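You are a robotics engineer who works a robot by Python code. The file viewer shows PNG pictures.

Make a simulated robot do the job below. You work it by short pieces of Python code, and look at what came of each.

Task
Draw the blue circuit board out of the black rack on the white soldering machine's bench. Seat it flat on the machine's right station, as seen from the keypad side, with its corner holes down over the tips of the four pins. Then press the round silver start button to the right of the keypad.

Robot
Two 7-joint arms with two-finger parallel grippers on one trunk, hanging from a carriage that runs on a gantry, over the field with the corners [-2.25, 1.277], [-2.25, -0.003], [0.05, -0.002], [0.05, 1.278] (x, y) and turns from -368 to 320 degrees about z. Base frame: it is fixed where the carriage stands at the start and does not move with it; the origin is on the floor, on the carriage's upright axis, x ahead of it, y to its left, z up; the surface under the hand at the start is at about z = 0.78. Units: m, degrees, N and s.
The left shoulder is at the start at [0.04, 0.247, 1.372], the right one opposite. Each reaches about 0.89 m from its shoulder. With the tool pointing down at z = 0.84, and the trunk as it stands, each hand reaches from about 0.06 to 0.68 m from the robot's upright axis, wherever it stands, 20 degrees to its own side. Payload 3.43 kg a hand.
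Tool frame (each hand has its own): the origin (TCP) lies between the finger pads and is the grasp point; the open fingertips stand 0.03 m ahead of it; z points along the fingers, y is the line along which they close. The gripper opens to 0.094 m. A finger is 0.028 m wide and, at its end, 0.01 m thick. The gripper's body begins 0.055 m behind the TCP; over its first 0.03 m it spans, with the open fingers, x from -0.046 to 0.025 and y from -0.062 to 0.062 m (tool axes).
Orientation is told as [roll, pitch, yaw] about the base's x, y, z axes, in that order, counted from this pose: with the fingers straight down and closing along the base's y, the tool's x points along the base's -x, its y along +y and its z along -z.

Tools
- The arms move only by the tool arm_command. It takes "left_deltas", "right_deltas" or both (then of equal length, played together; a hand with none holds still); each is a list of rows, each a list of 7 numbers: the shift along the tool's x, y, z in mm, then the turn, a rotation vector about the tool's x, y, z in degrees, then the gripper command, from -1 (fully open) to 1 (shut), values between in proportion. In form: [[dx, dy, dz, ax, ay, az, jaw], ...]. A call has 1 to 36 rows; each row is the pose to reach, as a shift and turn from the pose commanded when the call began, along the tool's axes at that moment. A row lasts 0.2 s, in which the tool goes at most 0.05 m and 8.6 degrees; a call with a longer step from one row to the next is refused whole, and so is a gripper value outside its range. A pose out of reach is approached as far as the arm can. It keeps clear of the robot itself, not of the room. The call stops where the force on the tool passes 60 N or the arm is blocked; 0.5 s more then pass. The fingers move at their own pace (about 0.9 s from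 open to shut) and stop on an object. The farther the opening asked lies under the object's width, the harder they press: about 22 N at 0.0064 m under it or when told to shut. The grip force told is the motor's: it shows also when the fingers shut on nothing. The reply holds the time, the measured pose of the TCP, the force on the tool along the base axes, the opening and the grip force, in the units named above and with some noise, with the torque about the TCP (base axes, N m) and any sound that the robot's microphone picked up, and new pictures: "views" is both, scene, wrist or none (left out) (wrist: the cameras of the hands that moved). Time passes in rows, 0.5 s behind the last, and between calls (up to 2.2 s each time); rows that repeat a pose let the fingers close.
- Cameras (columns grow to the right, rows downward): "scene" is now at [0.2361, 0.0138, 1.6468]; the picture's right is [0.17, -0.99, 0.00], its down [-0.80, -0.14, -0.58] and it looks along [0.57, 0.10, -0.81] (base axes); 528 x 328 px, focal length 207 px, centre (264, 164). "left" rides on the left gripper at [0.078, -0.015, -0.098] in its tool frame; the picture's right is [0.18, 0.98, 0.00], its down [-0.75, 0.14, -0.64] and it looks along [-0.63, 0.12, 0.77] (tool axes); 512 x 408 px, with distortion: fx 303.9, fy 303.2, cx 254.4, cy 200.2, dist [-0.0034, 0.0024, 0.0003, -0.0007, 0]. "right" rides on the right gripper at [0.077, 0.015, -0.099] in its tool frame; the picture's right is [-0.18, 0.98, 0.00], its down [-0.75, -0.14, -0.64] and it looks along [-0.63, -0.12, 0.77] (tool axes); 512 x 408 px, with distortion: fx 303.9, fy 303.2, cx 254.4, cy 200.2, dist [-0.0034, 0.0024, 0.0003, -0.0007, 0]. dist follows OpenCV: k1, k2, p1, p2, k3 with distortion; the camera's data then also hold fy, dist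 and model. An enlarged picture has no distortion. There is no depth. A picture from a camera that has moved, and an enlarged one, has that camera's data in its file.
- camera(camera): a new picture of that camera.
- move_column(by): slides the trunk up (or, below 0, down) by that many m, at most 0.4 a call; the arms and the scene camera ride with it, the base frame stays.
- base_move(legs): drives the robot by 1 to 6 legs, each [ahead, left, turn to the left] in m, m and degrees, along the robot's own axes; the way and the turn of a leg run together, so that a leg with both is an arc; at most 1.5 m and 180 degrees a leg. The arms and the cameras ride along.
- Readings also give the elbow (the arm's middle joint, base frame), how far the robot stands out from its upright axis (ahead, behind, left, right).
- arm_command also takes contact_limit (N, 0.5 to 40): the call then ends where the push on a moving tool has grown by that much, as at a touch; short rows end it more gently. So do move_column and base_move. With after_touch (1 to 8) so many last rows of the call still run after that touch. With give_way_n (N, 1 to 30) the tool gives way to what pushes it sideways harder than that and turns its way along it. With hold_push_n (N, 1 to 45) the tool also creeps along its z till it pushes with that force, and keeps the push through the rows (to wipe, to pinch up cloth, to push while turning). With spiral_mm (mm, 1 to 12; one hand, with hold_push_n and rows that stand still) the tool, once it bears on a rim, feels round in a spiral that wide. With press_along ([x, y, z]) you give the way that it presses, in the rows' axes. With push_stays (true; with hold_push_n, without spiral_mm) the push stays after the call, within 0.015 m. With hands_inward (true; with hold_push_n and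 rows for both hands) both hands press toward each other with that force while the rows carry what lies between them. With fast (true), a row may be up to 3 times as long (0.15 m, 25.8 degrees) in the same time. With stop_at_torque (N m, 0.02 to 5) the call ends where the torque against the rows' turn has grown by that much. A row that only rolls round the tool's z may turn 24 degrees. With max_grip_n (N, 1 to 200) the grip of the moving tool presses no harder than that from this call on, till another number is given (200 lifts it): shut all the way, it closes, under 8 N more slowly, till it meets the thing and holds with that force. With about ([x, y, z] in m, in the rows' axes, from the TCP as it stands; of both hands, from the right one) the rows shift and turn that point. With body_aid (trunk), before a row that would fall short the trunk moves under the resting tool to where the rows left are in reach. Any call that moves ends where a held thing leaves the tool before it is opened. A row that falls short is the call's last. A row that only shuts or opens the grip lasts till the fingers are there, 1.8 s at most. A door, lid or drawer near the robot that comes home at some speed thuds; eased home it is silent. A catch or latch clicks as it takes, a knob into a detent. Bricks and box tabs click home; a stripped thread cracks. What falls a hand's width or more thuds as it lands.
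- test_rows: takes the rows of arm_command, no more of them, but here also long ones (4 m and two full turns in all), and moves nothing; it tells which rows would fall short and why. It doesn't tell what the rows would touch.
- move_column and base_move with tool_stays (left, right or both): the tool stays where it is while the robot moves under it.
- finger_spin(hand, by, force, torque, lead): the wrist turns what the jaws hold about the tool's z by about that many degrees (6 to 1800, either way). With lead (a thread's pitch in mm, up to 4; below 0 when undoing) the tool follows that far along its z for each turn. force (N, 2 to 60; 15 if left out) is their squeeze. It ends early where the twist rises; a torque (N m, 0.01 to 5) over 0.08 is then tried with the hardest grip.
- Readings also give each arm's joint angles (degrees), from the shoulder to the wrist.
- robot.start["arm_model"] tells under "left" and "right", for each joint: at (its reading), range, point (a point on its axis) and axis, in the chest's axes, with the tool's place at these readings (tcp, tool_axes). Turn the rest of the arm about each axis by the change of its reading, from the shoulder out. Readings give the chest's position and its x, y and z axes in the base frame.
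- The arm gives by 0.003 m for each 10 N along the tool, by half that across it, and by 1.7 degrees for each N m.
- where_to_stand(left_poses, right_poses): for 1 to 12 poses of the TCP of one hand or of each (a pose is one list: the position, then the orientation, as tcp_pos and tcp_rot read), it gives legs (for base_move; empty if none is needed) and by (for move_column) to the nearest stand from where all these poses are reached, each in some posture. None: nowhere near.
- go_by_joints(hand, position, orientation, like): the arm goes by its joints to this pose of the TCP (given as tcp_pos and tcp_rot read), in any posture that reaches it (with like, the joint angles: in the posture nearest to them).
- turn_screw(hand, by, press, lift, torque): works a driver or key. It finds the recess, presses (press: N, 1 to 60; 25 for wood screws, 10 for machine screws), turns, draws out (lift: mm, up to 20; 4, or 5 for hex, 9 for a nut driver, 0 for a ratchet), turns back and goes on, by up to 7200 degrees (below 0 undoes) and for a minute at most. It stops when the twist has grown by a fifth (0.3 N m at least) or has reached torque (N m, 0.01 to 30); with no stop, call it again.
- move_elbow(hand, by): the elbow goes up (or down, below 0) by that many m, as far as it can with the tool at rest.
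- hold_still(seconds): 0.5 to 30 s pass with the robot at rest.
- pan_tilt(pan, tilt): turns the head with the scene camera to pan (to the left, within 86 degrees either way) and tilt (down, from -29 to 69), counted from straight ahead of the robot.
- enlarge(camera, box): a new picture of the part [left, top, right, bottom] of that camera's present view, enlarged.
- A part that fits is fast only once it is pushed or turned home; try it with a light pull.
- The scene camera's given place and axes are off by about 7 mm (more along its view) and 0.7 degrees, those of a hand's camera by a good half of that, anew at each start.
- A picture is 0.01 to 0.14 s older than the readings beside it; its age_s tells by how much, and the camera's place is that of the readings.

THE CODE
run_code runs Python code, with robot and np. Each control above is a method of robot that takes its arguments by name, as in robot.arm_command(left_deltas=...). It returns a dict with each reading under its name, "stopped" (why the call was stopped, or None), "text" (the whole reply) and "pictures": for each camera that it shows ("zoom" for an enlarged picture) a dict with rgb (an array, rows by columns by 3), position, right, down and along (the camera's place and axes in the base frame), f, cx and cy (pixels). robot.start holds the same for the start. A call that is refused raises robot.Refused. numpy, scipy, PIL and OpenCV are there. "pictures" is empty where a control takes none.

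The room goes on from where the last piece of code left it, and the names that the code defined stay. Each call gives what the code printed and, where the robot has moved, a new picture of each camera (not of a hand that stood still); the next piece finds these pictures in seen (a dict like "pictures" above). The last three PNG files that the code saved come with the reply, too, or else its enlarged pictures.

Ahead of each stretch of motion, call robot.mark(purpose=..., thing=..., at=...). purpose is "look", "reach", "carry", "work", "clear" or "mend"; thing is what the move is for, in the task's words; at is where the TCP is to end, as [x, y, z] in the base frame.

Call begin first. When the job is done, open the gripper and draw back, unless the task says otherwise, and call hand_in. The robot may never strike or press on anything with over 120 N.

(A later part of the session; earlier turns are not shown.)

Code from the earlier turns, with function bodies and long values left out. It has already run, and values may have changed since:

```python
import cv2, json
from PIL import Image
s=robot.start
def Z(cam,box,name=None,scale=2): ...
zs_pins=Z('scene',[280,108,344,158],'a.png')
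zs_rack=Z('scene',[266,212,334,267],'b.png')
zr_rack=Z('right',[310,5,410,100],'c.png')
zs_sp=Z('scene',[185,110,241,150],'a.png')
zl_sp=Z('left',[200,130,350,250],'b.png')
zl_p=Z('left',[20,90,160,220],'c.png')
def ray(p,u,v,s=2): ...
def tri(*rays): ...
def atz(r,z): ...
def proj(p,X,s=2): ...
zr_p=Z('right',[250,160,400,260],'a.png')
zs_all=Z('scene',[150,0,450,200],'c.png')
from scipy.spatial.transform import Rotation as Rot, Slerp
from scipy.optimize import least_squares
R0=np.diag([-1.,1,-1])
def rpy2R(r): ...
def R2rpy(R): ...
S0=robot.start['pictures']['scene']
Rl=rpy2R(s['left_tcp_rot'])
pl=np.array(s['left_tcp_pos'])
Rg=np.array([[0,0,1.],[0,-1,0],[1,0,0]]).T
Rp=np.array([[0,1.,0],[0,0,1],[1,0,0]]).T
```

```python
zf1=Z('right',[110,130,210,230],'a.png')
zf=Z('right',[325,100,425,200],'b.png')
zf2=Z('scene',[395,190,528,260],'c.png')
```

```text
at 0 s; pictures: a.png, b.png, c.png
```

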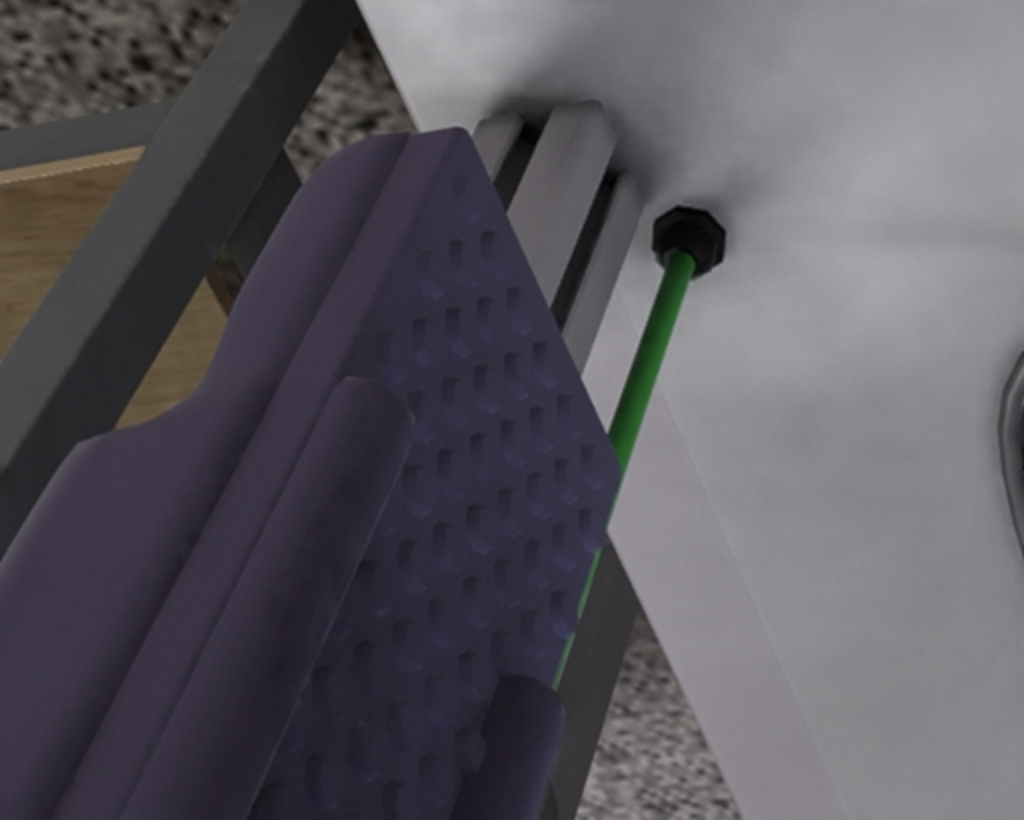

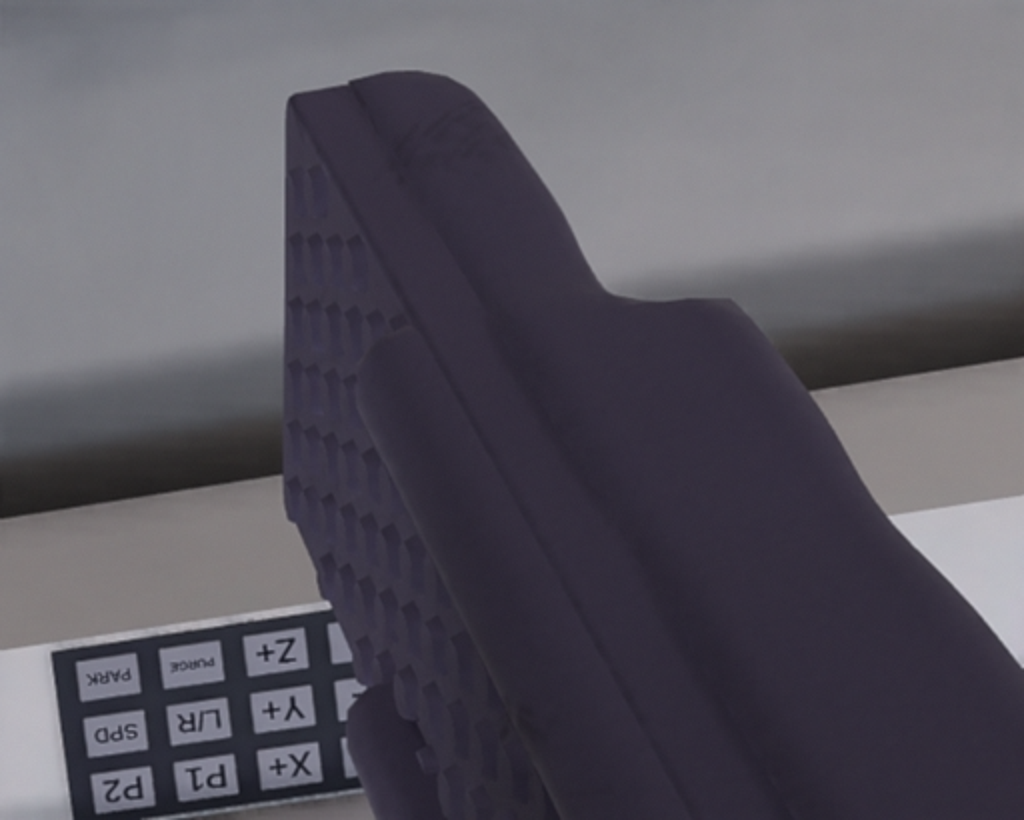

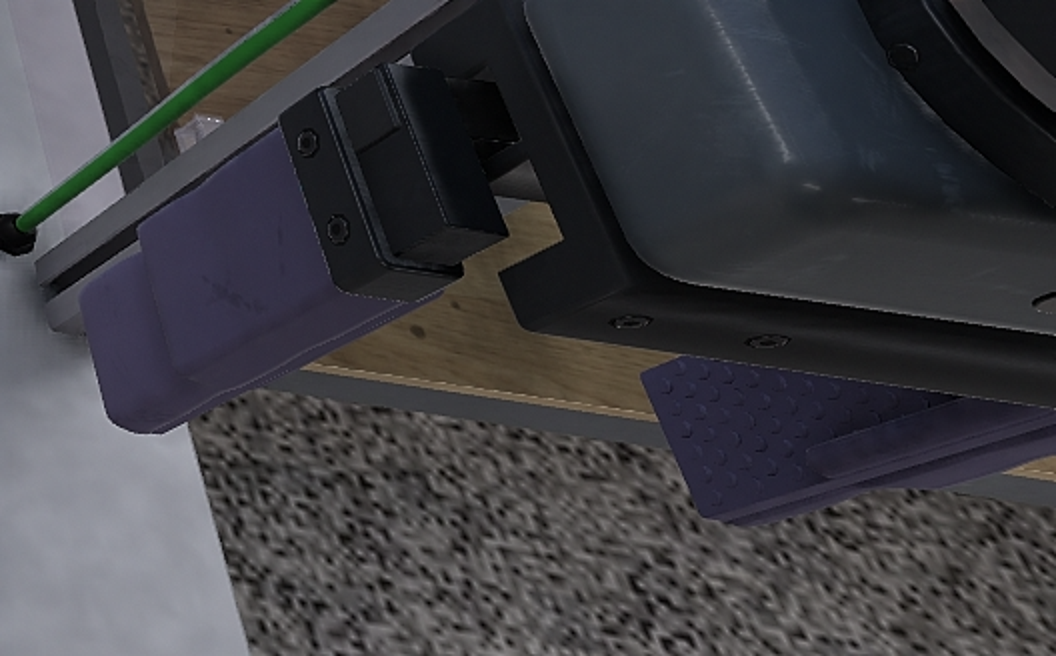

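```python
Rr=rpy2R(s['right_tcp_rot']);pr=np.array(s['right_tcp_pos'])
def totool(r,R=Rr,p=pr): return R.T@(r[0]-p),R.T@r[1]
for gap in (0.094,0.097,0.1):
  for a,b in [((465,129),(289,96)),((622,478),(284,512)),((413,420),(358,385)),((565,715),(347,722))]:
    o1,d1=totool(ray(zf1,*a));o2,d2=totool(ray(zf,*b))
    print(gap,tri((o1+[0,gap/2,0],d1),(o2-[0,gap/2,0],d2)))
print(tri(totool(ray(zf1,465,129)),totool(ray(zf2,704,518))))
print(tri(totool(ray(zf1,622,478)),totool(ray(zf2,640,376))))
AM=s['arm_model']
def fk(q,hand='right'):
    m=AM[hand];R=np.eye(3);t=np.zeros(3);pts=[]
    for i in range(7):
        p=np.array(m['point'][i]);a=np.array(m['axis'][i]);a=a/np.linalg.norm(a)
        pts.append(R@p+t)
        Ri=Rot.from_rotvec(a*np.radians(q[i]-m['at'][i])).as_matrix()
        t=t+R@(p-Ri@p);R=R@Ri
    return R@np.array(m['tcp'])+t,R@np.array(m['tool_axes']).T,np.array(pts)
def ik(p,R,q0,chest,hand='right',w=1e-4):
    lo,hi=np.array(AM[hand]['range']).T
    def f(q):
        P,RR,_=fk(q,hand)
        return np.r_[(P+chest-p)*10,Rot.from_matrix(RR@R.T).as_rotvec(),w*(q-q0)]
    r=least_squares(f,np.clip(q0,lo+1.01,hi-1.01),bounds=(lo+1,hi-1))
    return r.x,np.linalg.norm(r.fun[:3])/10,np.degrees(np.linalg.norm(r.fun[3:6]))
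def simpath(wps,q,chests,n=10,verbose=True):
    for k in range(len(wps)-1):
        (p0,Ra),(p1,Rb)=wps[k],wps[k+1]
        rv=Rot.from_matrix(Rb@Ra.T).as_rotvec();worst=(0,0)
        for t in np.linspace(0,1,n+1)[1:]:
            ch=np.array(chests[k])*(1-t)+np.array(chests[k+1])*t
            q,e,ea=ik(np.array(p0)*(1-t)+np.array(p1)*t,Rot.from_rotvec(rv*t).as_matrix()@Ra,q,ch)
            worst=(max(worst[0],e),max(worst[1],ea))
        if verbose: print(np.array(p1),np.round(q),'elbow',fk(q)[2][3]+ch,np.round(worst,3))
    return q
def Ry(a): return Rot.from_euler('y',a,degrees=True).as_matrix()
def Rx(a): return Rot.from_euler('x',a,degrees=True).as_matrix()
def Rz(a): return Rot.from_euler('z',a,degrees=True).as_matrix()
q0=np.array(s['right_joint angles'])
for tilt in (0,15,30):
  for dz in (-0.15,-0.25):
    print('tilt',tilt,dz)
    Rg_=Ry(tilt)@Rg;Rp_=Rx(-90)@Rg_
    c0=[0,0,1.374];c1=[0,0,1.374+dz]
    simpath([(pr,Rr),([0.36,-0.16,1.1],Ry(-30)@Rz(90)@R0),([0.35,-0.07,0.85],Rg_),([0.415,-0.07,0.84],Rg_),([0.415,-0.07,0.92],Rg_),([0.815,-0.073,1.08],Rp_),([0.815,-0.073,1.03],Rp_)],q0,[c0,c1,c1,c1,c1,c1,c1],n=6)
```

```text
0.094 (array([ 0.0126, -0.0015,  0.0326]), [np.float64(0.3), np.float64(0.3)])
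0.094 (array([-0.0149, -0.0016,  0.0326]), [np.float64(0.1), np.float64(0.1)])
0.094 (array([ 0.0053, -0.0024,  0.0131]), [np.float64(0.4), np.float64(0.4)])
0.094 (array([-0.0177, -0.0023,  0.0133]), [np.float64(0.7), np.float64(0.7)])
0.097 (array([ 0.0105, -0.002 ,  0.0368]), [np.float64(0.3), np.float64(0.3)])
0.097 (array([-0.0179, -0.0021,  0.0368]), [np.float64(0.1), np.float64(0.1)])
0.097 (array([ 0.003 , -0.0029,  0.0167]), [np.float64(0.4), np.float64(0.4)])
0.097 (array([-0.0207, -0.0028,  0.0169]), [np.float64(0.7), np.float64(0.7)])
0.1 (array([ 0.0084, -0.0025,  0.0411]), [np.float64(0.3), np.float64(0.3)])
0.1 (array([-0.0208, -0.0026,  0.041 ]), [np.float64(0.1), np.float64(0.1)])
0.1 (array([ 0.0007, -0.0035,  0.0203]), [np.float64(0.4), np.float64(0.4)])
0.1 (array([-0.0237, -0.0033,  0.0205]), [np.float64(0.7), np.float64(0.7)])
(array([ 0.0329, -0.0305, -0.0034]), [np.float64(2.6), np.float64(2.6)])
(array([ 0.0074, -0.0336,  0.0018]), [np.float64(0.7), np.float64(0.7)])
tilt 0 -0.15
[ 0.36 -0.16  1.1 ] [-52. 143.  81. 143. -83.   8. 105.] elbow [ 0.2702 -0.4265  1.398 ] [0.007 7.266]
[ 0.35 -0.07  0.85] [-65. 146.  22. 142.   8. -47. -54.] elbow [ 0.3127 -0.426   1.3192] [ 0.073 57.42 ]
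[ 0.415 -0.07   0.84 ] [-65. 146.  23. 134.   7. -41. -54.] elbow [ 0.3129 -0.4254  1.3196] [ 0.08  56.933]
[ 0.415 -0.07   0.92 ] [-65. 146.  30. 140.   6. -58. -54.] elbow [ 0.3139 -0.4229  1.3217] [ 0.073 53.213]
[ 0.815 -0.073  1.08 ] [ -65.  146.   47.   91.    1.  -20. -147.] elbow [ 0.3152 -0.4165  1.329 ] [ 0.108 36.649]
[ 0.815 -0.073  1.03 ] [ -65.  146.   44.   92.    1.  -18. -145.] elbow [ 0.3151 -0.4177  1.3274] [ 0.127 32.568]
tilt 0 -0.25
[ 0.36 -0.16  1.1 ] [-12. 145.  58. 143. -59.  22. 102.] elbow [ 0.1171 -0.4212  1.4054] [0. 0.]
[ 0.35 -0.07  0.85] [-65. 146.  29. 143.   9. -56. -58.] elbow [ 0.3138 -0.423   1.2215] [ 0.062 47.471]
[ 0.415 -0.07   0.84 ] [-65. 146.  32. 141.   5. -63. -53.] elbow [ 0.3141 -0.422   1.2225] [ 0.041 45.733]
[ 0.415 -0.07   0.92 ] [-65. 146.  40. 143.  -0. -75. -52.] elbow [ 0.3149 -0.4189  1.2259] [ 0.038 37.593]
[ 0.815 -0.073  1.08 ] [ -65.  146.   56.   88.   -1.  -22. -150.] elbow [ 0.3151 -0.4143  1.2328] [ 0.078 24.865]
[ 0.815 -0.073  1.03 ] [ -65.  146.   51.   89.   -0.  -21. -148.] elbow [ 0.3152 -0.4154  1.2308] [ 0.091 27.188]
tilt 15 -0.15
[ 0.36 -0.16  1.1 ] [-52. 143.  81. 143. -83.   8. 105.] elbow [ 0.2702 -0.4265  1.398 ] [0.007 7.266]
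[ 0.35 -0.07  0.85] [-65. 146.  23. 141.   3. -44. -47.] elbow [ 0.313  -0.4254  1.3196] [ 0.068 47.284]
[ 0.415 -0.07   0.84 ] [-65. 146.  25. 133.   3. -38. -46.] elbow [ 0.3132 -0.4248  1.3201] [ 0.075 46.855]
[ 0.415 -0.07   0.92 ] [-65. 146.  31. 139.   1. -55. -46.] elbow [ 0.314  -0.4223  1.3222] [ 0.068 43.486]
[ 0.815 -0.073  1.08 ] [ -65.  146.   48.   92.   -2.  -24. -143.] elbow [ 0.3152 -0.4162  1.3294] [ 0.111 39.512]
[ 0.815 -0.073  1.03 ] [ -65.  146.   45.   93.   -1.  -22. -141.] elbow [ 0.3151 -0.4174  1.3278] [ 0.13  41.964]
tilt 15 -0.25
[ 0.36 -0.16  1.1 ] [-12. 145.  58. 143. -59.  22. 102.] elbow [ 0.1171 -0.4212  1.4054] [0. 0.]
[ 0.35 -0.07  0.85] [-65. 146.  32. 143.   1. -54. -47.] elbow [ 0.3141 -0.422   1.2225] [ 0.041 38.068]
[ 0.415 -0.07   0.84 ] [-65. 146.  33. 141.   0. -60. -46.] elbow [ 0.3142 -0.4216  1.2229] [ 0.035 36.261]
[ 0.415 -0.07   0.92 ] [-65. 146.  40. 143.  -1. -73. -49.] elbow [ 0.3149 -0.419   1.2257] [ 0.031 28.38 ]
[ 0.815 -0.073  1.08 ] [ -65.  146.   57.   89.   -4.  -27. -148.] elbow [ 0.315  -0.414   1.2333] [ 0.082 35.061]
[ 0.815 -0.073  1.03 ] [ -65.  146.   52.   91.   -3.  -26. -146.] elbow [ 0.3152 -0.4151  1.2313] [ 0.095 37.161]
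tilt 30 -0.15
[ 0.36 -0.16  1.1 ] [-52. 143.  81. 143. -83.   8. 105.] elbow [ 0.2702 -0.4265  1.398 ] [0.007 7.266]
[ 0.35 -0.07  0.85] [-65. 146.  25. 140.  -1. -40. -39.] elbow [ 0.3133 -0.4246  1.3202] [ 0.062 38.738]
[ 0.415 -0.07   0.84 ] [-65. 146.  27. 132.  -2. -34. -39.] elbow [ 0.3135 -0.424   1.3207] [ 0.07  38.373]
[ 0.415 -0.07   0.92 ] [-65. 146.  34. 138.  -7. -51. -37.] elbow [ 0.3144 -0.4212  1.3233] [ 0.062 35.491]
[ 0.815 -0.073  1.08 ] [ -65.  146.   49.   93.   -5.  -28. -139.] elbow [ 0.3152 -0.4159  1.3299] [ 0.114 50.169]
[ 0.815 -0.073  1.03 ] [ -65.  146.   46.   94.   -4.  -25. -137.] elbow [ 0.3151 -0.4171  1.3282] [ 0.133 52.427]
tilt 30 -0.25
[ 0.36 -0.16  1.1 ] [-12. 145.  58. 143. -59.  22. 102.] elbow [ 0.1171 -0.4212  1.4054] [0. 0.]
[ 0.35 -0.07  0.85] [-65. 146.  38. 143. -14. -50. -30.] elbow [ 0.3147 -0.4197  1.2249] [ 0.03  31.093]
[ 0.415 -0.07   0.84 ] [-65. 146.  36. 140.  -9. -55. -36.] elbow [ 0.3145 -0.4204  1.2241] [ 0.026 29.268]
[ 0.415 -0.07   0.92 ] [-65. 146.  55. 143. -42. -59. -11.] elbow [ 0.3151 -0.4145  1.2324] [ 0.023 22.993]
[ 0.815 -0.073  1.08 ] [ -65.  146.   58.   91.   -7.  -32. -146.] elbow [ 0.315  -0.4137  1.2338] [ 0.087 45.99 ]
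[ 0.815 -0.073  1.03 ] [ -65.  146.   53.   92.   -6.  -30. -142.] elbow [ 0.3151 -0.4148  1.2318] [ 0.099 47.973]
at 0 s; pictures: none, as the robot has not moved
```

```python
import time
rng=np.random.default_rng(0)
def sols(p,R,chest,hand='right',n=25):
    lo,hi=np.array(AM[hand]['range']).T;out=[]
    for i in range(n):
        q,e,ea=ik(np.array(p),R,rng.uniform(lo,hi),np.array(chest),hand,w=1e-5)
        if e<5e-4 and ea<0.3: out.append(q)
    return sorted(out,key=lambda q:fk(q,hand)[2][3][2])
t=time.time()
for tilt in (0,20):
    Rg_=Ry(tilt)@Rg;Rp_=Rx(-90)@Rg_
    for nm,p,R in (('grasp',[0.415,-0.07,0.84],Rg_),('place',[0.815,-0.073,1.03],Rp_)):
        ch=np.array([0,0,1.374-0.2])
        print(tilt,nm)
        for q in sols(p,R,ch,n=12): print('  ',np.round(q),fk(q)[2][3]+ch)
print(time.time()-t)
```

```text
0 grasp
   [-35. -13. -24. 117.  13.   8. 157.] [-0.1221 -0.1571  0.8884]
0 place
   [ 43. -13. -14.  63.  20. -16.  84.] [ 0.2857 -0.1624  0.9541]
   [ 42. -22.   1.  63.  14. -13.  69.] [ 0.2739 -0.12    0.9616]
   [ 69.  15. -83.  62.  26. -41. 155.] [ 0.3543 -0.3034  1.057 ]
   [  86.   15. -111.   63.   14.  -50. -171.] [ 0.3728 -0.307   1.1384]
   [  86.   15. -111.   63.   14.  -50. -171.] [ 0.3728 -0.307   1.1384]
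   [ 101.    6. -136.   64.   -5.  -52. -130.] [ 0.3773 -0.2615  1.2156]
20 grasp
   [  9.  21. -75. 121.  83. -36. 169.] [ 0.1007 -0.3372  0.8518]
   [  9.  21. -75. 121.  83. -36. 169.] [ 0.1007 -0.3372  0.8518]
   [-31. -13. -32. 125.  31. -20. 150.] [-0.1062 -0.1553  0.8806]
   [-36. -22. -26. 125.  20. -18. 145.] [-0.1205 -0.1065  0.9085]
20 place
   [ 54. -22. -16.  40.  47.  -6.  86.] [ 0.3103 -0.1111  1.0177]
   [ 60. -10. -53.  37.  52. -32. 115.] [ 0.3339 -0.1601  1.0259]
   [ 64.  -5. -69.  39.  48. -45. 130.] [ 0.3459 -0.1876  1.0372]
   [  82.    4. -105.   51.    8.  -68. -171.] [ 0.376  -0.2425  1.1205]
   [  93.   -3. -121.   47.  -31.  -62. -124.] [ 0.3773 -0.2014  1.1735]
   [  94.   -6. -127.   45.  -37.  -58. -114.] [ 0.3745 -0.1844  1.1803]
   [  97.  -16. -146.   39.  -49.  -44.  -91.] [ 0.3621 -0.1374  1.1862]
5.258749961853027
at 0 s; pictures: none, as the robot has not moved
```

```python
import pickle
def mosaic(cam,box,k=6):
    W,H=(528,328) if cam=='scene' else (512,408)
    f0,cx0,cy0=(207.,264.,164.) if cam=='scene' else (303.9,254.4,200.2)
    tw,th=(88,54) if cam=='scene' else (85,68)
    l,t,r,b=box
    nx=max(1,int(np.ceil((r-l-2)/(tw-2))));ny=max(1,int(np.ceil((b-t-2)/(th-2))))
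    out=np.zeros(((b-t)*k,(r-l)*k,3),np.uint8)
    M=dict(f=f0*k,cx=(cx0-l)*k,cy=(cy0-t)*k,cam=cam);ps=[]
    for x in np.linspace(l,max(l,r-tw),nx):
        for y in np.linspace(t,max(t,b-th),ny):
            x=int(min(round(x),W-tw));y=int(min(round(y),H-th))
            z=robot.enlarge(camera=cam,box=[x,y,x+tw,y+th])['pictures']['zoom'];ps.append(z)
            a=M['f']/z['f']
            A=np.array([[a,0,M['cx']-0.5-a*(z['cx']-0.5)],[0,a,M['cy']-0.5-a*(z['cy']-0.5)]])
            w=cv2.warpAffine(z['rgb'],A,out.shape[1::-1],flags=cv2.INTER_CUBIC,borderMode=cv2.BORDER_REPLICATE)
            m=cv2.warpAffine(np.ones(z['rgb'].shape[:2],np.uint8),A,out.shape[1::-1],flags=cv2.INTER_NEAREST)>0
            out[m]=w[m]
    M['rgb']=out
    for key in ('position','right','down','along'): M[key]=np.mean([p[key] for p in ps],0)
    M['sd']=np.std([p['position'] for p in ps],0)
    return M
t=time.time()
V={}
V['s0']=mosaic('scene',[186,76,372,280]);print(time.time()-t,V['s0']['sd'])
V['r0']=mosaic('right',[250,0,512,240]);print(time.time()-t,V['r0']['sd'])
V['l0']=mosaic('left',[0,30,360,245]);print(time.time()-t)
for nm,poses in dict(pre=[[0.35,-0.07,0.84,180,90,0]],g=[[0.415,-0.07,0.84,180,90,0]],up=[[0.415,-0.07,0.92,180,90,0]],pl=[[0.815,-0.073,1.03,90,0,-90]],pl2=[[0.815,-0.073,1.08,90,0,-90]]).items():
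    print(nm,robot.where_to_stand(right_poses=poses)['text'])
for n,k in zip('abc',V): Image.fromarray(V[k]['rgb']).save(n+'.png')
```

```text
6.891396999359131 [0. 0. 0.]
19.68869662284851 [0. 0. 0.]
37.304500341415405
pre legs: []
by: -0.1
g legs: []
by: -0.1
up legs: []
by: 0.0
pl legs: [[0.0498, 0.075, 0.0]]
by: -0.2
pl2 legs: [[0.0498, 0.075, 0.0]]
by: -0.2
at 0 s; pictures: scene, a.png, b.png
```

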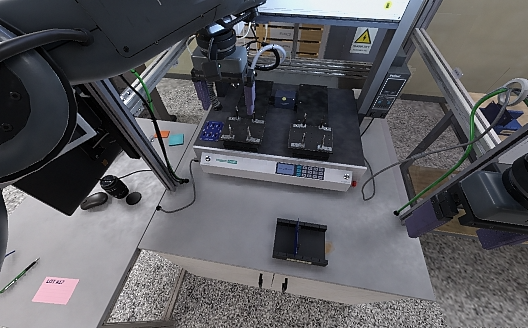

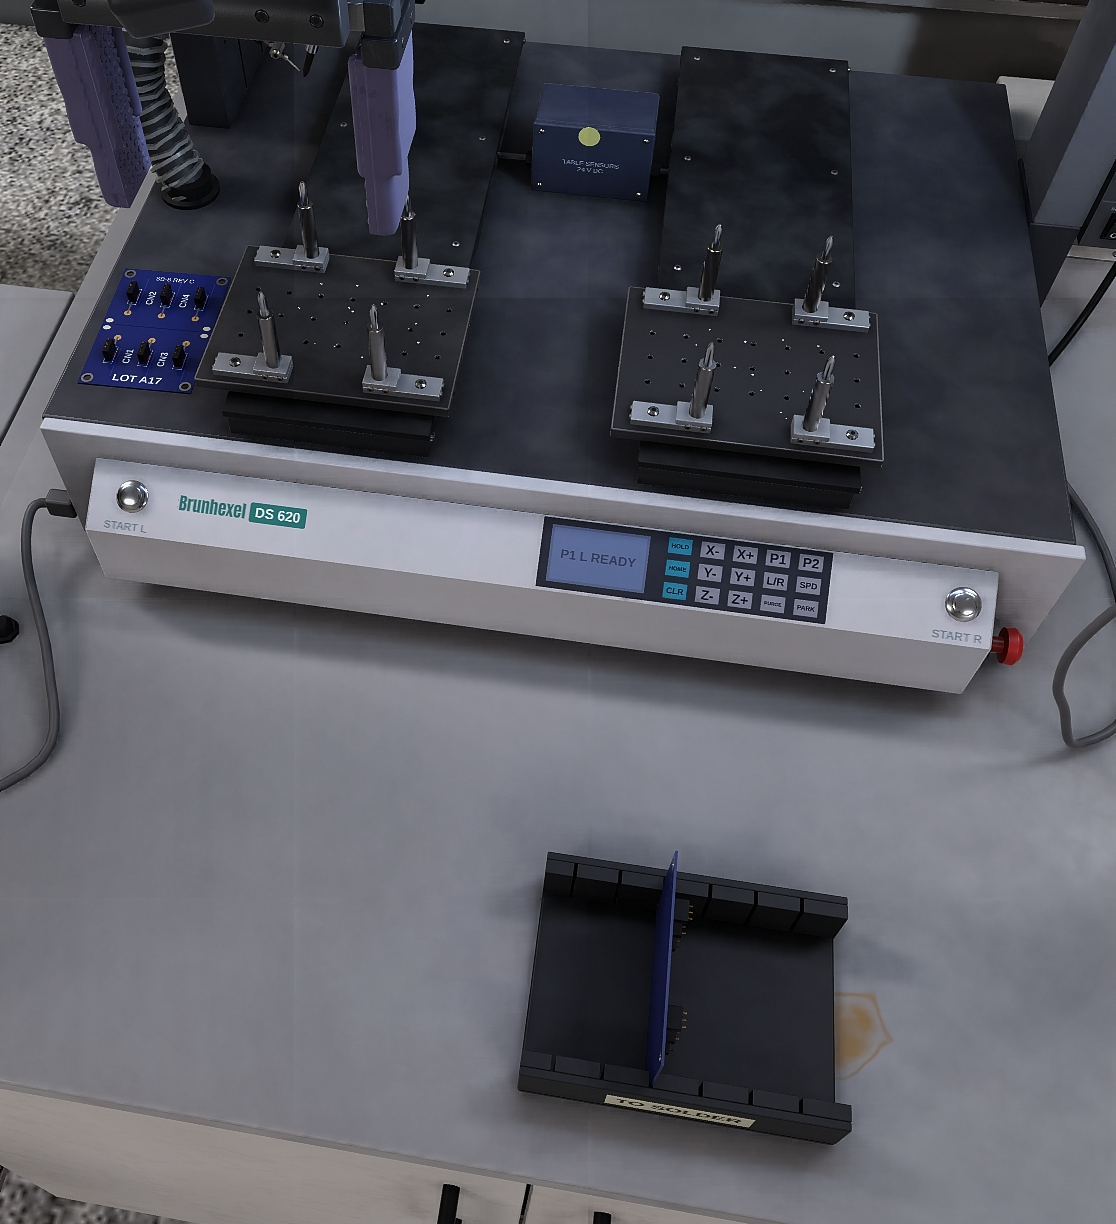

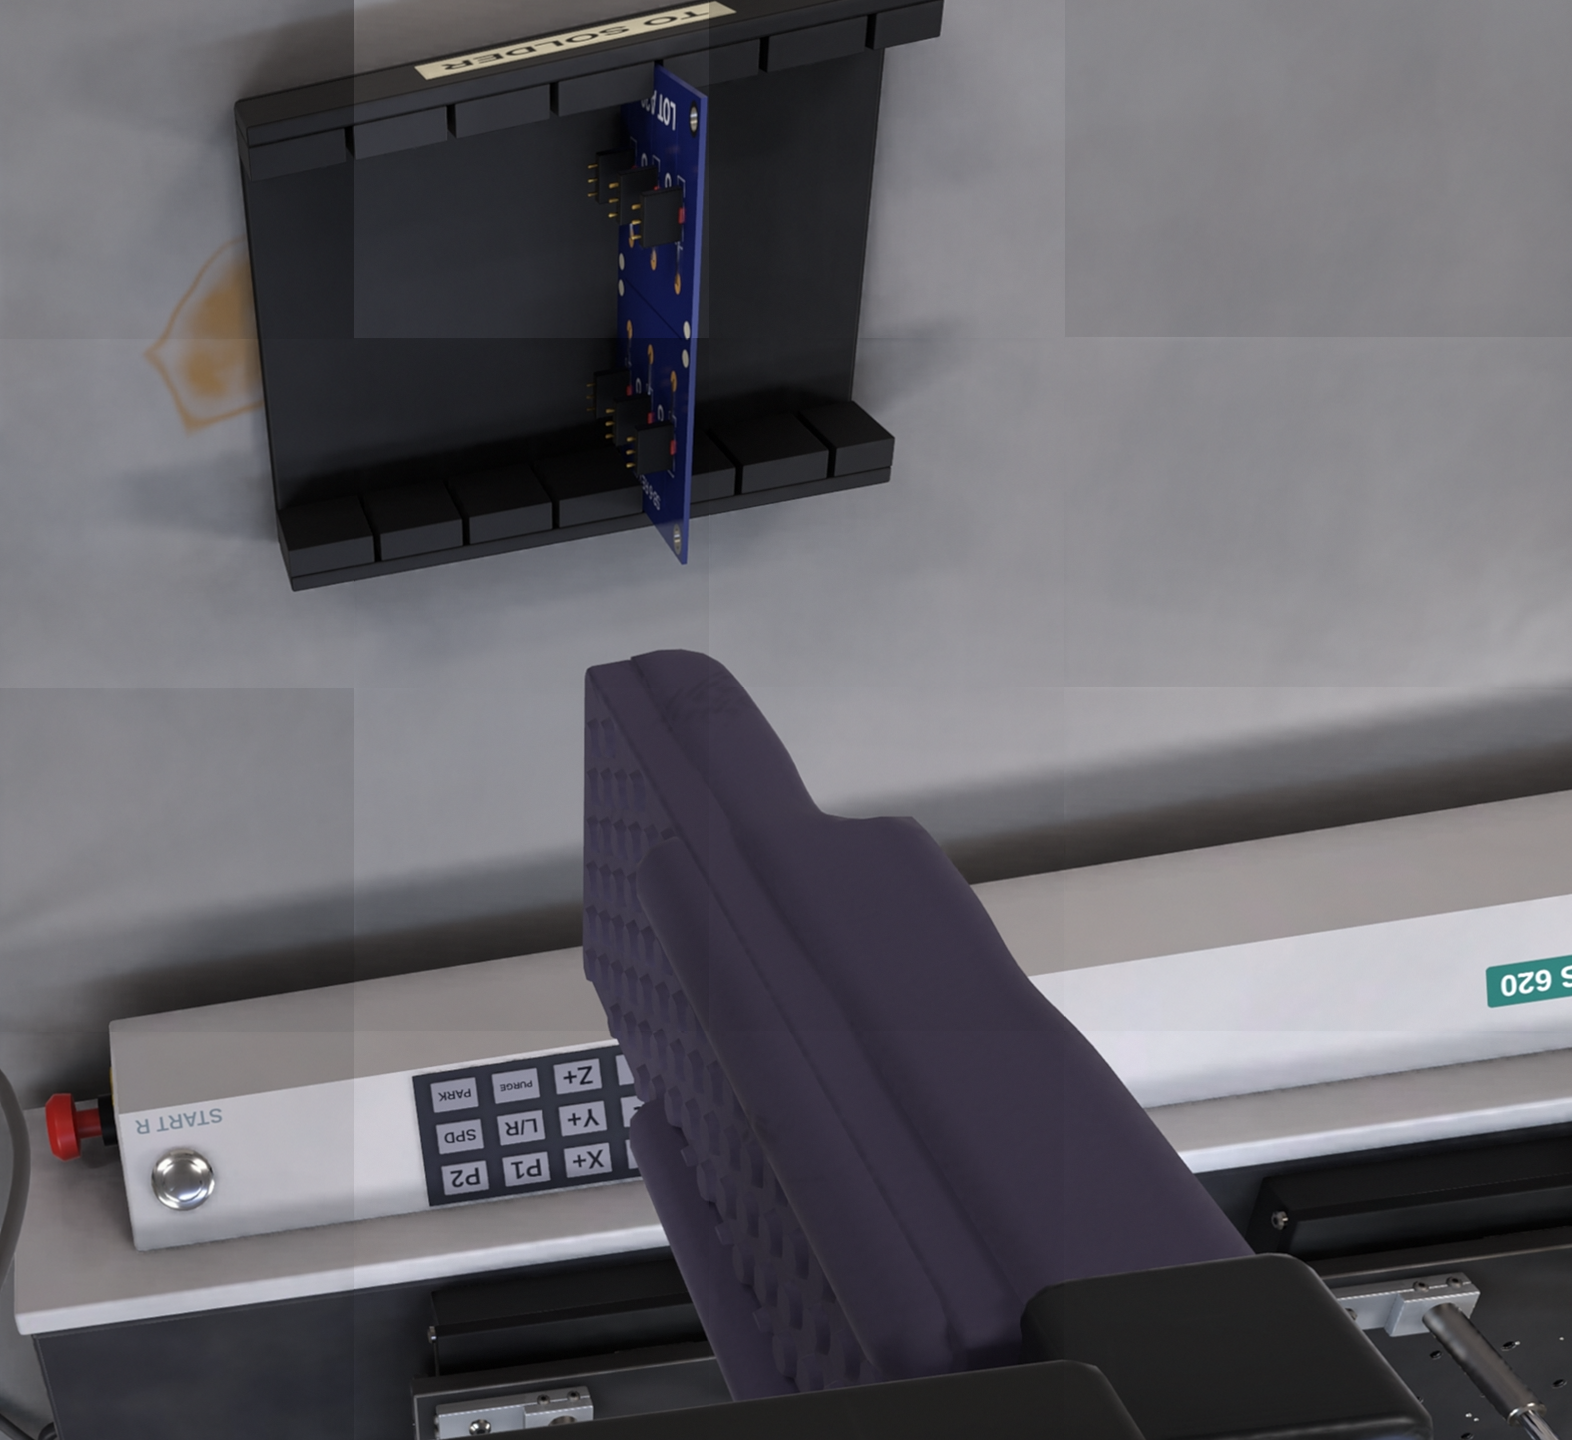

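```python
robot.mark(purpose='look',thing='room for the right elbow',at=list(s['right_tcp_pos']))
r=robot.pan_tilt(pan=-86,tilt=45)
print(r['text'])
```

```text
time_s: 2.1
left_tcp_pos: [0.6226, 0.1586, 1.3483]
left_tcp_rot: [-0.1, 0.1, 0.1]
left_force: [-0.2, -0.8, -0.1]
left_torque: [0.0, -0.03, -0.01]
left_finger_gap: 0.0936
left_grip_force: 0.0
left_joint angles: [127.5, -2.8, -145.0, 45.4, -83.6, 64.3, 122.0]
left_elbow: [0.3239, 0.2133, 1.5581]
right_tcp_pos: [0.3934, -0.2467, 1.3401]
right_tcp_rot: [0.0, -0.1, 0.0]
right_force: [-0.9, 0.9, -0.3]
right_torque: [-0.02, -0.01, 0.01]
right_finger_gap: 0.0941
right_grip_force: 0.1
right_joint angles: [-17.9, 143.3, 41.2, 120.2, -67.6, 46.9, 158.4]
right_elbow: [0.1476, -0.4295, 1.6344]
trunk travel left (down, up): [-0.525, 0.256]
robot x, y, heading: [0.0017, 0.0037, 0.2]
stands out: [0.675, 0.094, 0.312, 0.513]
chest position: [-0.0003, 0.0007, 1.3738]
chest axes: [[1.0, 0.0, 0.0], [0.0, 1.0, 0.0], [0.0, 0.0, 1.0]]
head pan, tilt: [-86.0, 45.0]
at 2 s; pictures: scene
```

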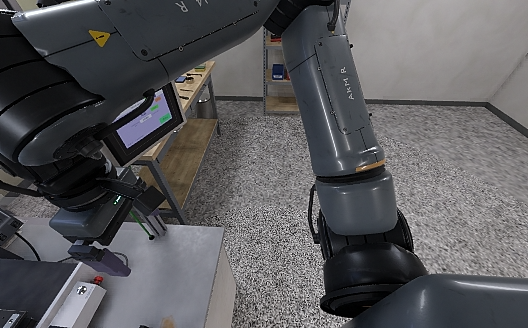

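```python
Sp=seen['scene']
print('panel',atz(ray(Sp,187,120,s=1),1.15),atz(ray(Sp,123,165,s=1),1.15),atz(ray(s['pictures']['right'],30,292,s=1),1.15))
robot.mark(purpose='look',thing='rack and right station',at=list(s['right_tcp_pos']))
r=robot.pan_tilt(pan=-8,tilt=54)
V['s1']=mosaic('scene',[120,70,310,285])
Image.fromarray(V['s1']['rgb']).save('a.png')
def ikfix(p,R,q0,chest,j,val,hand='right'):
    def f(q):
        P,RR,_=fk(q,hand)
        return np.r_[(P+chest-p)*10,Rot.from_matrix(RR@R.T).as_rotvec(),0.01*(q[j]-val)]
    r=least_squares(f,q0);return r.x,r.cost
ch=np.array([0,0,1.174])
for p in ([0.35,-0.07,0.84],[0.415,-0.07,0.84],[0.415,-0.07,0.90]):
    q=np.array([-35.,-13,-24,117,13,8,157])
    for v in (-15,-10,-5,0,5):
        q,c=ikfix(np.array(p),Rg,q,ch,1,v);print(p,np.round(q),fk(q)[2][3]+ch,round(c,6))
qt,_=ikfix(np.array([0.35,-0.07,0.84]),Rg,q,ch,1,-10)
for t in np.linspace(0,1,11):
    P,R,pts=fk(q0*(1-t)+qt*t);print(P+[0,0,1.374],R[:,2],pts[3]+[0,0,1.374])
```

```text
panel [ 0.5608 -0.8467  1.15  ] [ 0.6894 -0.5566  1.15  ] [ 0.6837 -0.6836  1.15  ]
[0.35, -0.07, 0.84] [-48. -15. -24. 122.   5.  14. 154.] [-0.181  -0.1465  0.9354] 0.0
[0.35, -0.07, 0.84] [-45. -10. -27. 122.  13.  14. 157.] [-0.1762 -0.1732  0.9217] 0.0
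[0.35, -0.07, 0.84] [-42.  -5. -32. 121.  20.  13. 159.] [-0.1673 -0.2004  0.9081] 0.0
[0.35, -0.07, 0.84] [-39.  -0. -36. 121.  28.  12. 162.] [-0.1537 -0.2278  0.8949] 0.0
[0.35, -0.07, 0.84] [-35.   5. -41. 121.  36.  11. 165.] [-0.1347 -0.2552  0.8822] 0.0
[0.415, -0.07, 0.84] [-35. -15. -22. 117.  10.   8. 156.] [-0.1243 -0.147   0.8931] 0.0
[0.415, -0.07, 0.84] [-33. -10. -26. 117.  17.   7. 159.] [-0.1172 -0.1737  0.8811] 0.0
[0.415, -0.07, 0.84] [-30.  -5. -31. 116.  24.   6. 162.] [-0.1061 -0.2008  0.8701] 0.0
[0.415, -0.07, 0.84] [-27.   0. -36. 116.  31.   5. 165.] [-0.0906 -0.228   0.8604] 0.0
[0.415, -0.07, 0.84] [-23.   5. -41. 115.  39.   4. 168.] [-0.07   -0.2553  0.8522] 0.0
[0.415, -0.07, 0.9] [-36. -15. -28. 126.  14.   0. 152.] [-0.128  -0.1446  0.8961] 0.0
[0.415, -0.07, 0.9] [-33. -10. -31. 126.  20.  -0. 154.] [-0.1186 -0.1715  0.8824] 0.0
[0.415, -0.07, 0.9] [-30.  -5. -35. 125.  27.  -1. 156.] [-0.1051 -0.1989  0.8699] 0.0
[0.415, -0.07, 0.9] [-26.   0. -39. 125.  35.  -2. 159.] [-0.0872 -0.2265  0.8591] 0.0
[0.415, -0.07, 0.9] [-22.   5. -44. 125.  42.  -4. 161.] [-0.0642 -0.2541  0.8502] 0.0
[ 0.3926 -0.2469  1.343 ] [ 0.0017 -0.0009 -1.    ] [ 0.1496 -0.4321  1.637 ]
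[ 0.4042 -0.2728  1.295 ] [-0.0128  0.287  -0.9578] [ 0.1425 -0.5024  1.573 ]
[ 0.4067 -0.2864  1.2404] [ 0.016  0.547 -0.837] [ 0.1225 -0.5533  1.4949]
[ 0.4012 -0.2862  1.1848] [ 0.094   0.7496 -0.6552] [ 0.0901 -0.5808  1.4096]
[ 0.3902 -0.2727  1.1332] [ 0.2193  0.8709 -0.4398] [ 0.0473 -0.5827  1.3244]
[ 0.3763 -0.2479  1.0896] [ 0.3809  0.8972 -0.2236] [-0.0022 -0.5587  1.2464]
[ 0.3623 -0.2148  1.0567] [ 0.5602  0.8274 -0.0394] [-0.0538 -0.5107  1.1817]
[ 0.3509 -0.177   1.0356] [0.7333 0.6745 0.0856] [-0.1021 -0.4423  1.135 ]
[ 0.3442 -0.138   1.0264] [0.876  0.4633 0.1341] [-0.1417 -0.3588  1.1093]
[ 0.3435 -0.1013  1.0283] [0.9686 0.2267 0.1025] [-0.1676 -0.2668  1.1053]
[ 0.35 -0.07  1.04] [ 1. -0. -0.] [-0.1762 -0.1732  1.1217]
at 4 s; pictures: scene, a.png
```

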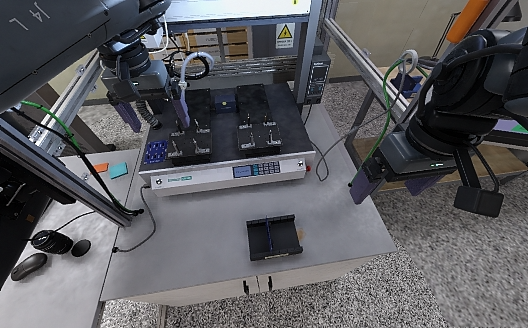

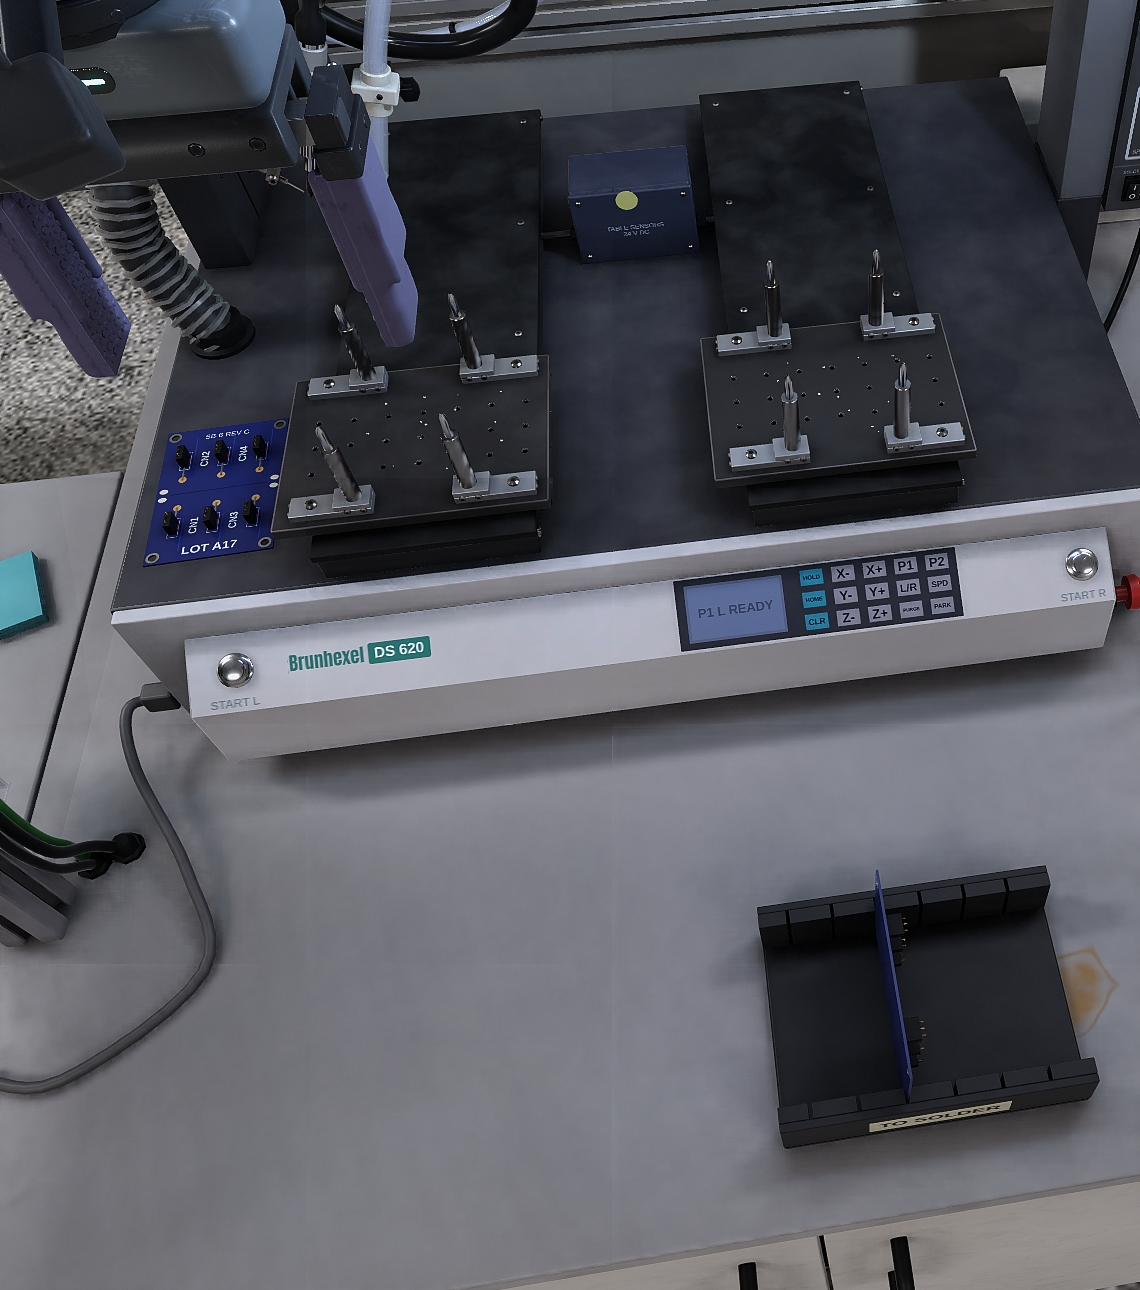

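```python
robot.mark(purpose='reach',thing='blue circuit board',at=[0.415,-0.07,0.838])
r=robot.go_by_joints(hand='right',position=[0.355,-0.07,1.05],orientation=[180,90,0],like=[-42,-5,-32,121,20,13,159])
print(r['text'])
```

```text
Traceback (most recent call last):
  File "code12", line 3, in <module>
    r=robot.go_by_joints(hand='right',position=[0.355,-0.07,1.05],orientation=[180,90,0],like=[-42,-5,-32,121,20,13,159])
Refused: it found no way there; nothing moved
at 4 s; pictures: scene
```

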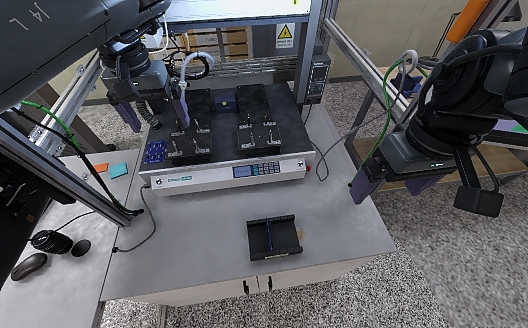

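```python
def row(p,R,p0,Rb,jaw): return [*(1000*Rb.T@(np.array(p)-p0)),*np.degrees(Rot.from_matrix(Rb.T@R).as_rotvec()),jaw]
qt=np.array([-42,-5,-32,121,20,13,159.])
rows=[]
for t in np.linspace(0,1,31)[1:]:
    P,R,pts=fk(q0*(1-t)+qt*t);rows.append([float(x) for x in row(P+[0,0,1.372],R,pr,Rr,-1)])
r=robot.test_rows(right_deltas=rows);print(r['text'])
for p in ([0.355,-0.07,1.05],[0.38,-0.07,1.05],[0.415,-0.07,1.05],[0.355,-0.07,1.0],[0.355,-0.07,0.95]):
    print(p,robot.where_to_stand(right_poses=[p+[180,90,0]])['text'])
```

```text
every row is in reach
[0.355, -0.07, 1.05] legs: []
by: 0.0
[0.38, -0.07, 1.05] legs: []
by: 0.0
[0.415, -0.07, 1.05] legs: []
by: 0.0
[0.355, -0.07, 1.0] legs: []
by: 0.0
[0.355, -0.07, 0.95] legs: []
by: 0.0
at 4 s; pictures: scene
```

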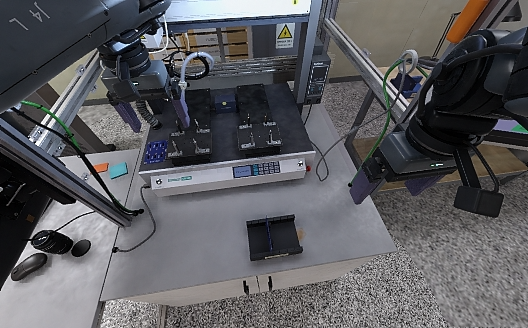

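```python
def ease(n,a=0.15):
    t=np.arange(1,n+1)/n;v=1/(1-a)
    return np.where(t<a,v*t*t/(2*a),np.where(t>1-a,1-v*(1-t)**2/(2*a),v*(t-a/2)))
def jaw(g): return 1-2*g/0.094
pt=np.array([0.355,-0.07,1.05])
Pe,Re,_=fk(qt);Pb,Rb_,_=fk(q0)
dre=Rot.from_matrix(Rg@Re.T).as_rotvec();drb=Rot.from_matrix(Rr@Rb_.T).as_rotvec()
rows=[]
for t in ease(33):
    P,R,pts=fk(q0*(1-t)+qt*t)
    P=P+(pr-Pb)*(1-t)+(pt-Pe)*t;R=Rot.from_rotvec(drb*(1-t)+dre*t).as_matrix()@R
    rows.append([float(x) for x in row(P,R,pr,Rr,-1*(1-t)+jaw(0.04)*t)])
Rs=[Rot.identity()]+[Rot.from_rotvec(x[3:6],degrees=True) for x in rows]
print(max(np.degrees((a.inv()*b).magnitude()) for a,b in zip(Rs,Rs[1:])))
tr=robot.test_rows(right_deltas=rows)['text'];print(tr)
def show(r):
    print('stopped',r['stopped'])
    print('\n'.join(l for l in r['text'].split('\n') if not l.startswith(('left_','chest axes','stands'))))
if tr.startswith('every row'):
    r=robot.arm_command(right_deltas=rows);show(r);last=r
```

```text
7.000225790544864
right hand would fall short: row 33 (row 33: joint 5, 7 at its end (1 is at the shoulder); short by 0.003 m and 250.0 degrees; another posture of the arm reaches the last pose; with body_aid the robot looks for a place from which the rows are in reach)
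at 4 s; pictures: scene
```

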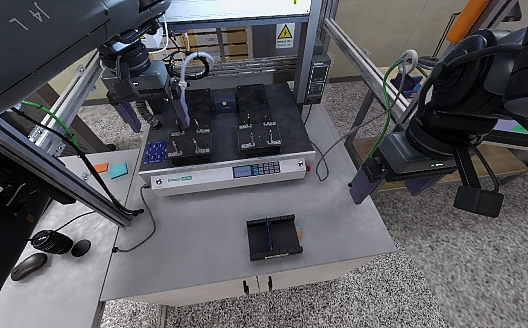

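```python
print(np.round(rows[-3:],1))
for i in range(1,len(rows)):
    a=np.array(rows[i-1][3:6]);b=np.array(rows[i][3:6])
    if np.linalg.norm(a-b)>90:
        n=np.linalg.norm(b);rows[i][3:6]=[float(x) for x in b/n*(n-360)]
tr=robot.test_rows(right_deltas=rows)['text'];print(tr)
if tr.startswith('every row'):
    r=robot.arm_command(right_deltas=rows);show(r);last=r
```

```text
[[  39.5  171.9  292.5 -126.5   -0.4  124.3    0.1]
 [  39.1  175.6  290.7 -127.    -0.1  126.6    0.1]
 [  38.9  176.8  290.   127.2   -0.  -127.4    0.1]]
every row is in reach
stopped None
time_s: 11.1
right_tcp_pos: [0.3532, -0.0707, 1.0514]
right_tcp_rot: [40.5, 90.0, -139.5]
right_force: [0.4, -0.4, -0.3]
right_torque: [-0.02, 0.01, 0.03]
right_finger_gap: 0.042
right_grip_force: 0.2
right_joint angles: [-42.1, -4.7, -32.4, 123.4, 20.9, 11.3, 158.2]
right_elbow: [-0.1672, -0.2012, 1.1044]
right joints allow a turn about the tool's z of: [10.0, -340.0]
trunk travel left (down, up): [-0.525, 0.256]
robot x, y, heading: [0.0017, 0.0037, 0.2]
chest position: [-0.0003, 0.0006, 1.3738]
head pan, tilt: [-8.0, 54.0]
at 11 s; pictures: scene, right
```

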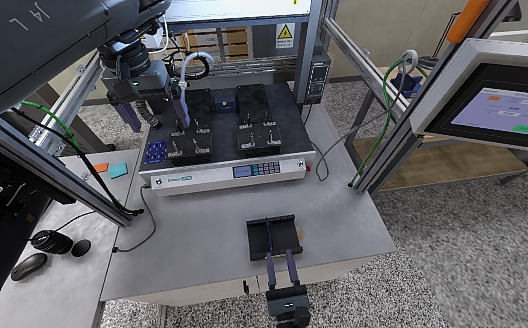

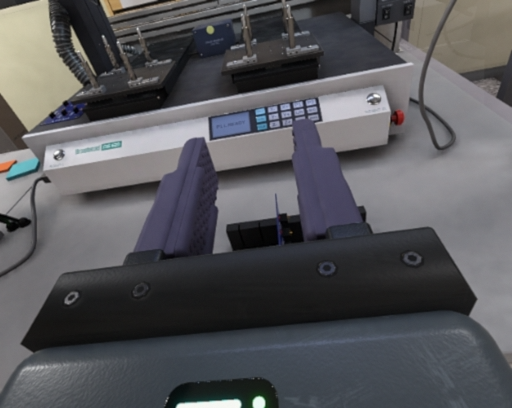

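```python
ST={}
ST['r0']=s;ST['l0']=s
V['r1']=mosaic('right',[165,0,420,255]);ST['r1']=last
V['r1b']=mosaic('right',[20,15,190,200]);ST['r1b']=last
V['s1b']=mosaic('scene',[232,205,320,310]);ST['s1b']=last
Image.fromarray(V['r1']['rgb']).save('a.png')
Image.fromarray(V['r1b']['rgb']).save('b.png')
Image.fromarray(V['s1b']['rgb']).resize((1056,1260),Image.BICUBIC).save('c.png')
```

```text
at 11 s; pictures: a.png, b.png, c.png
```

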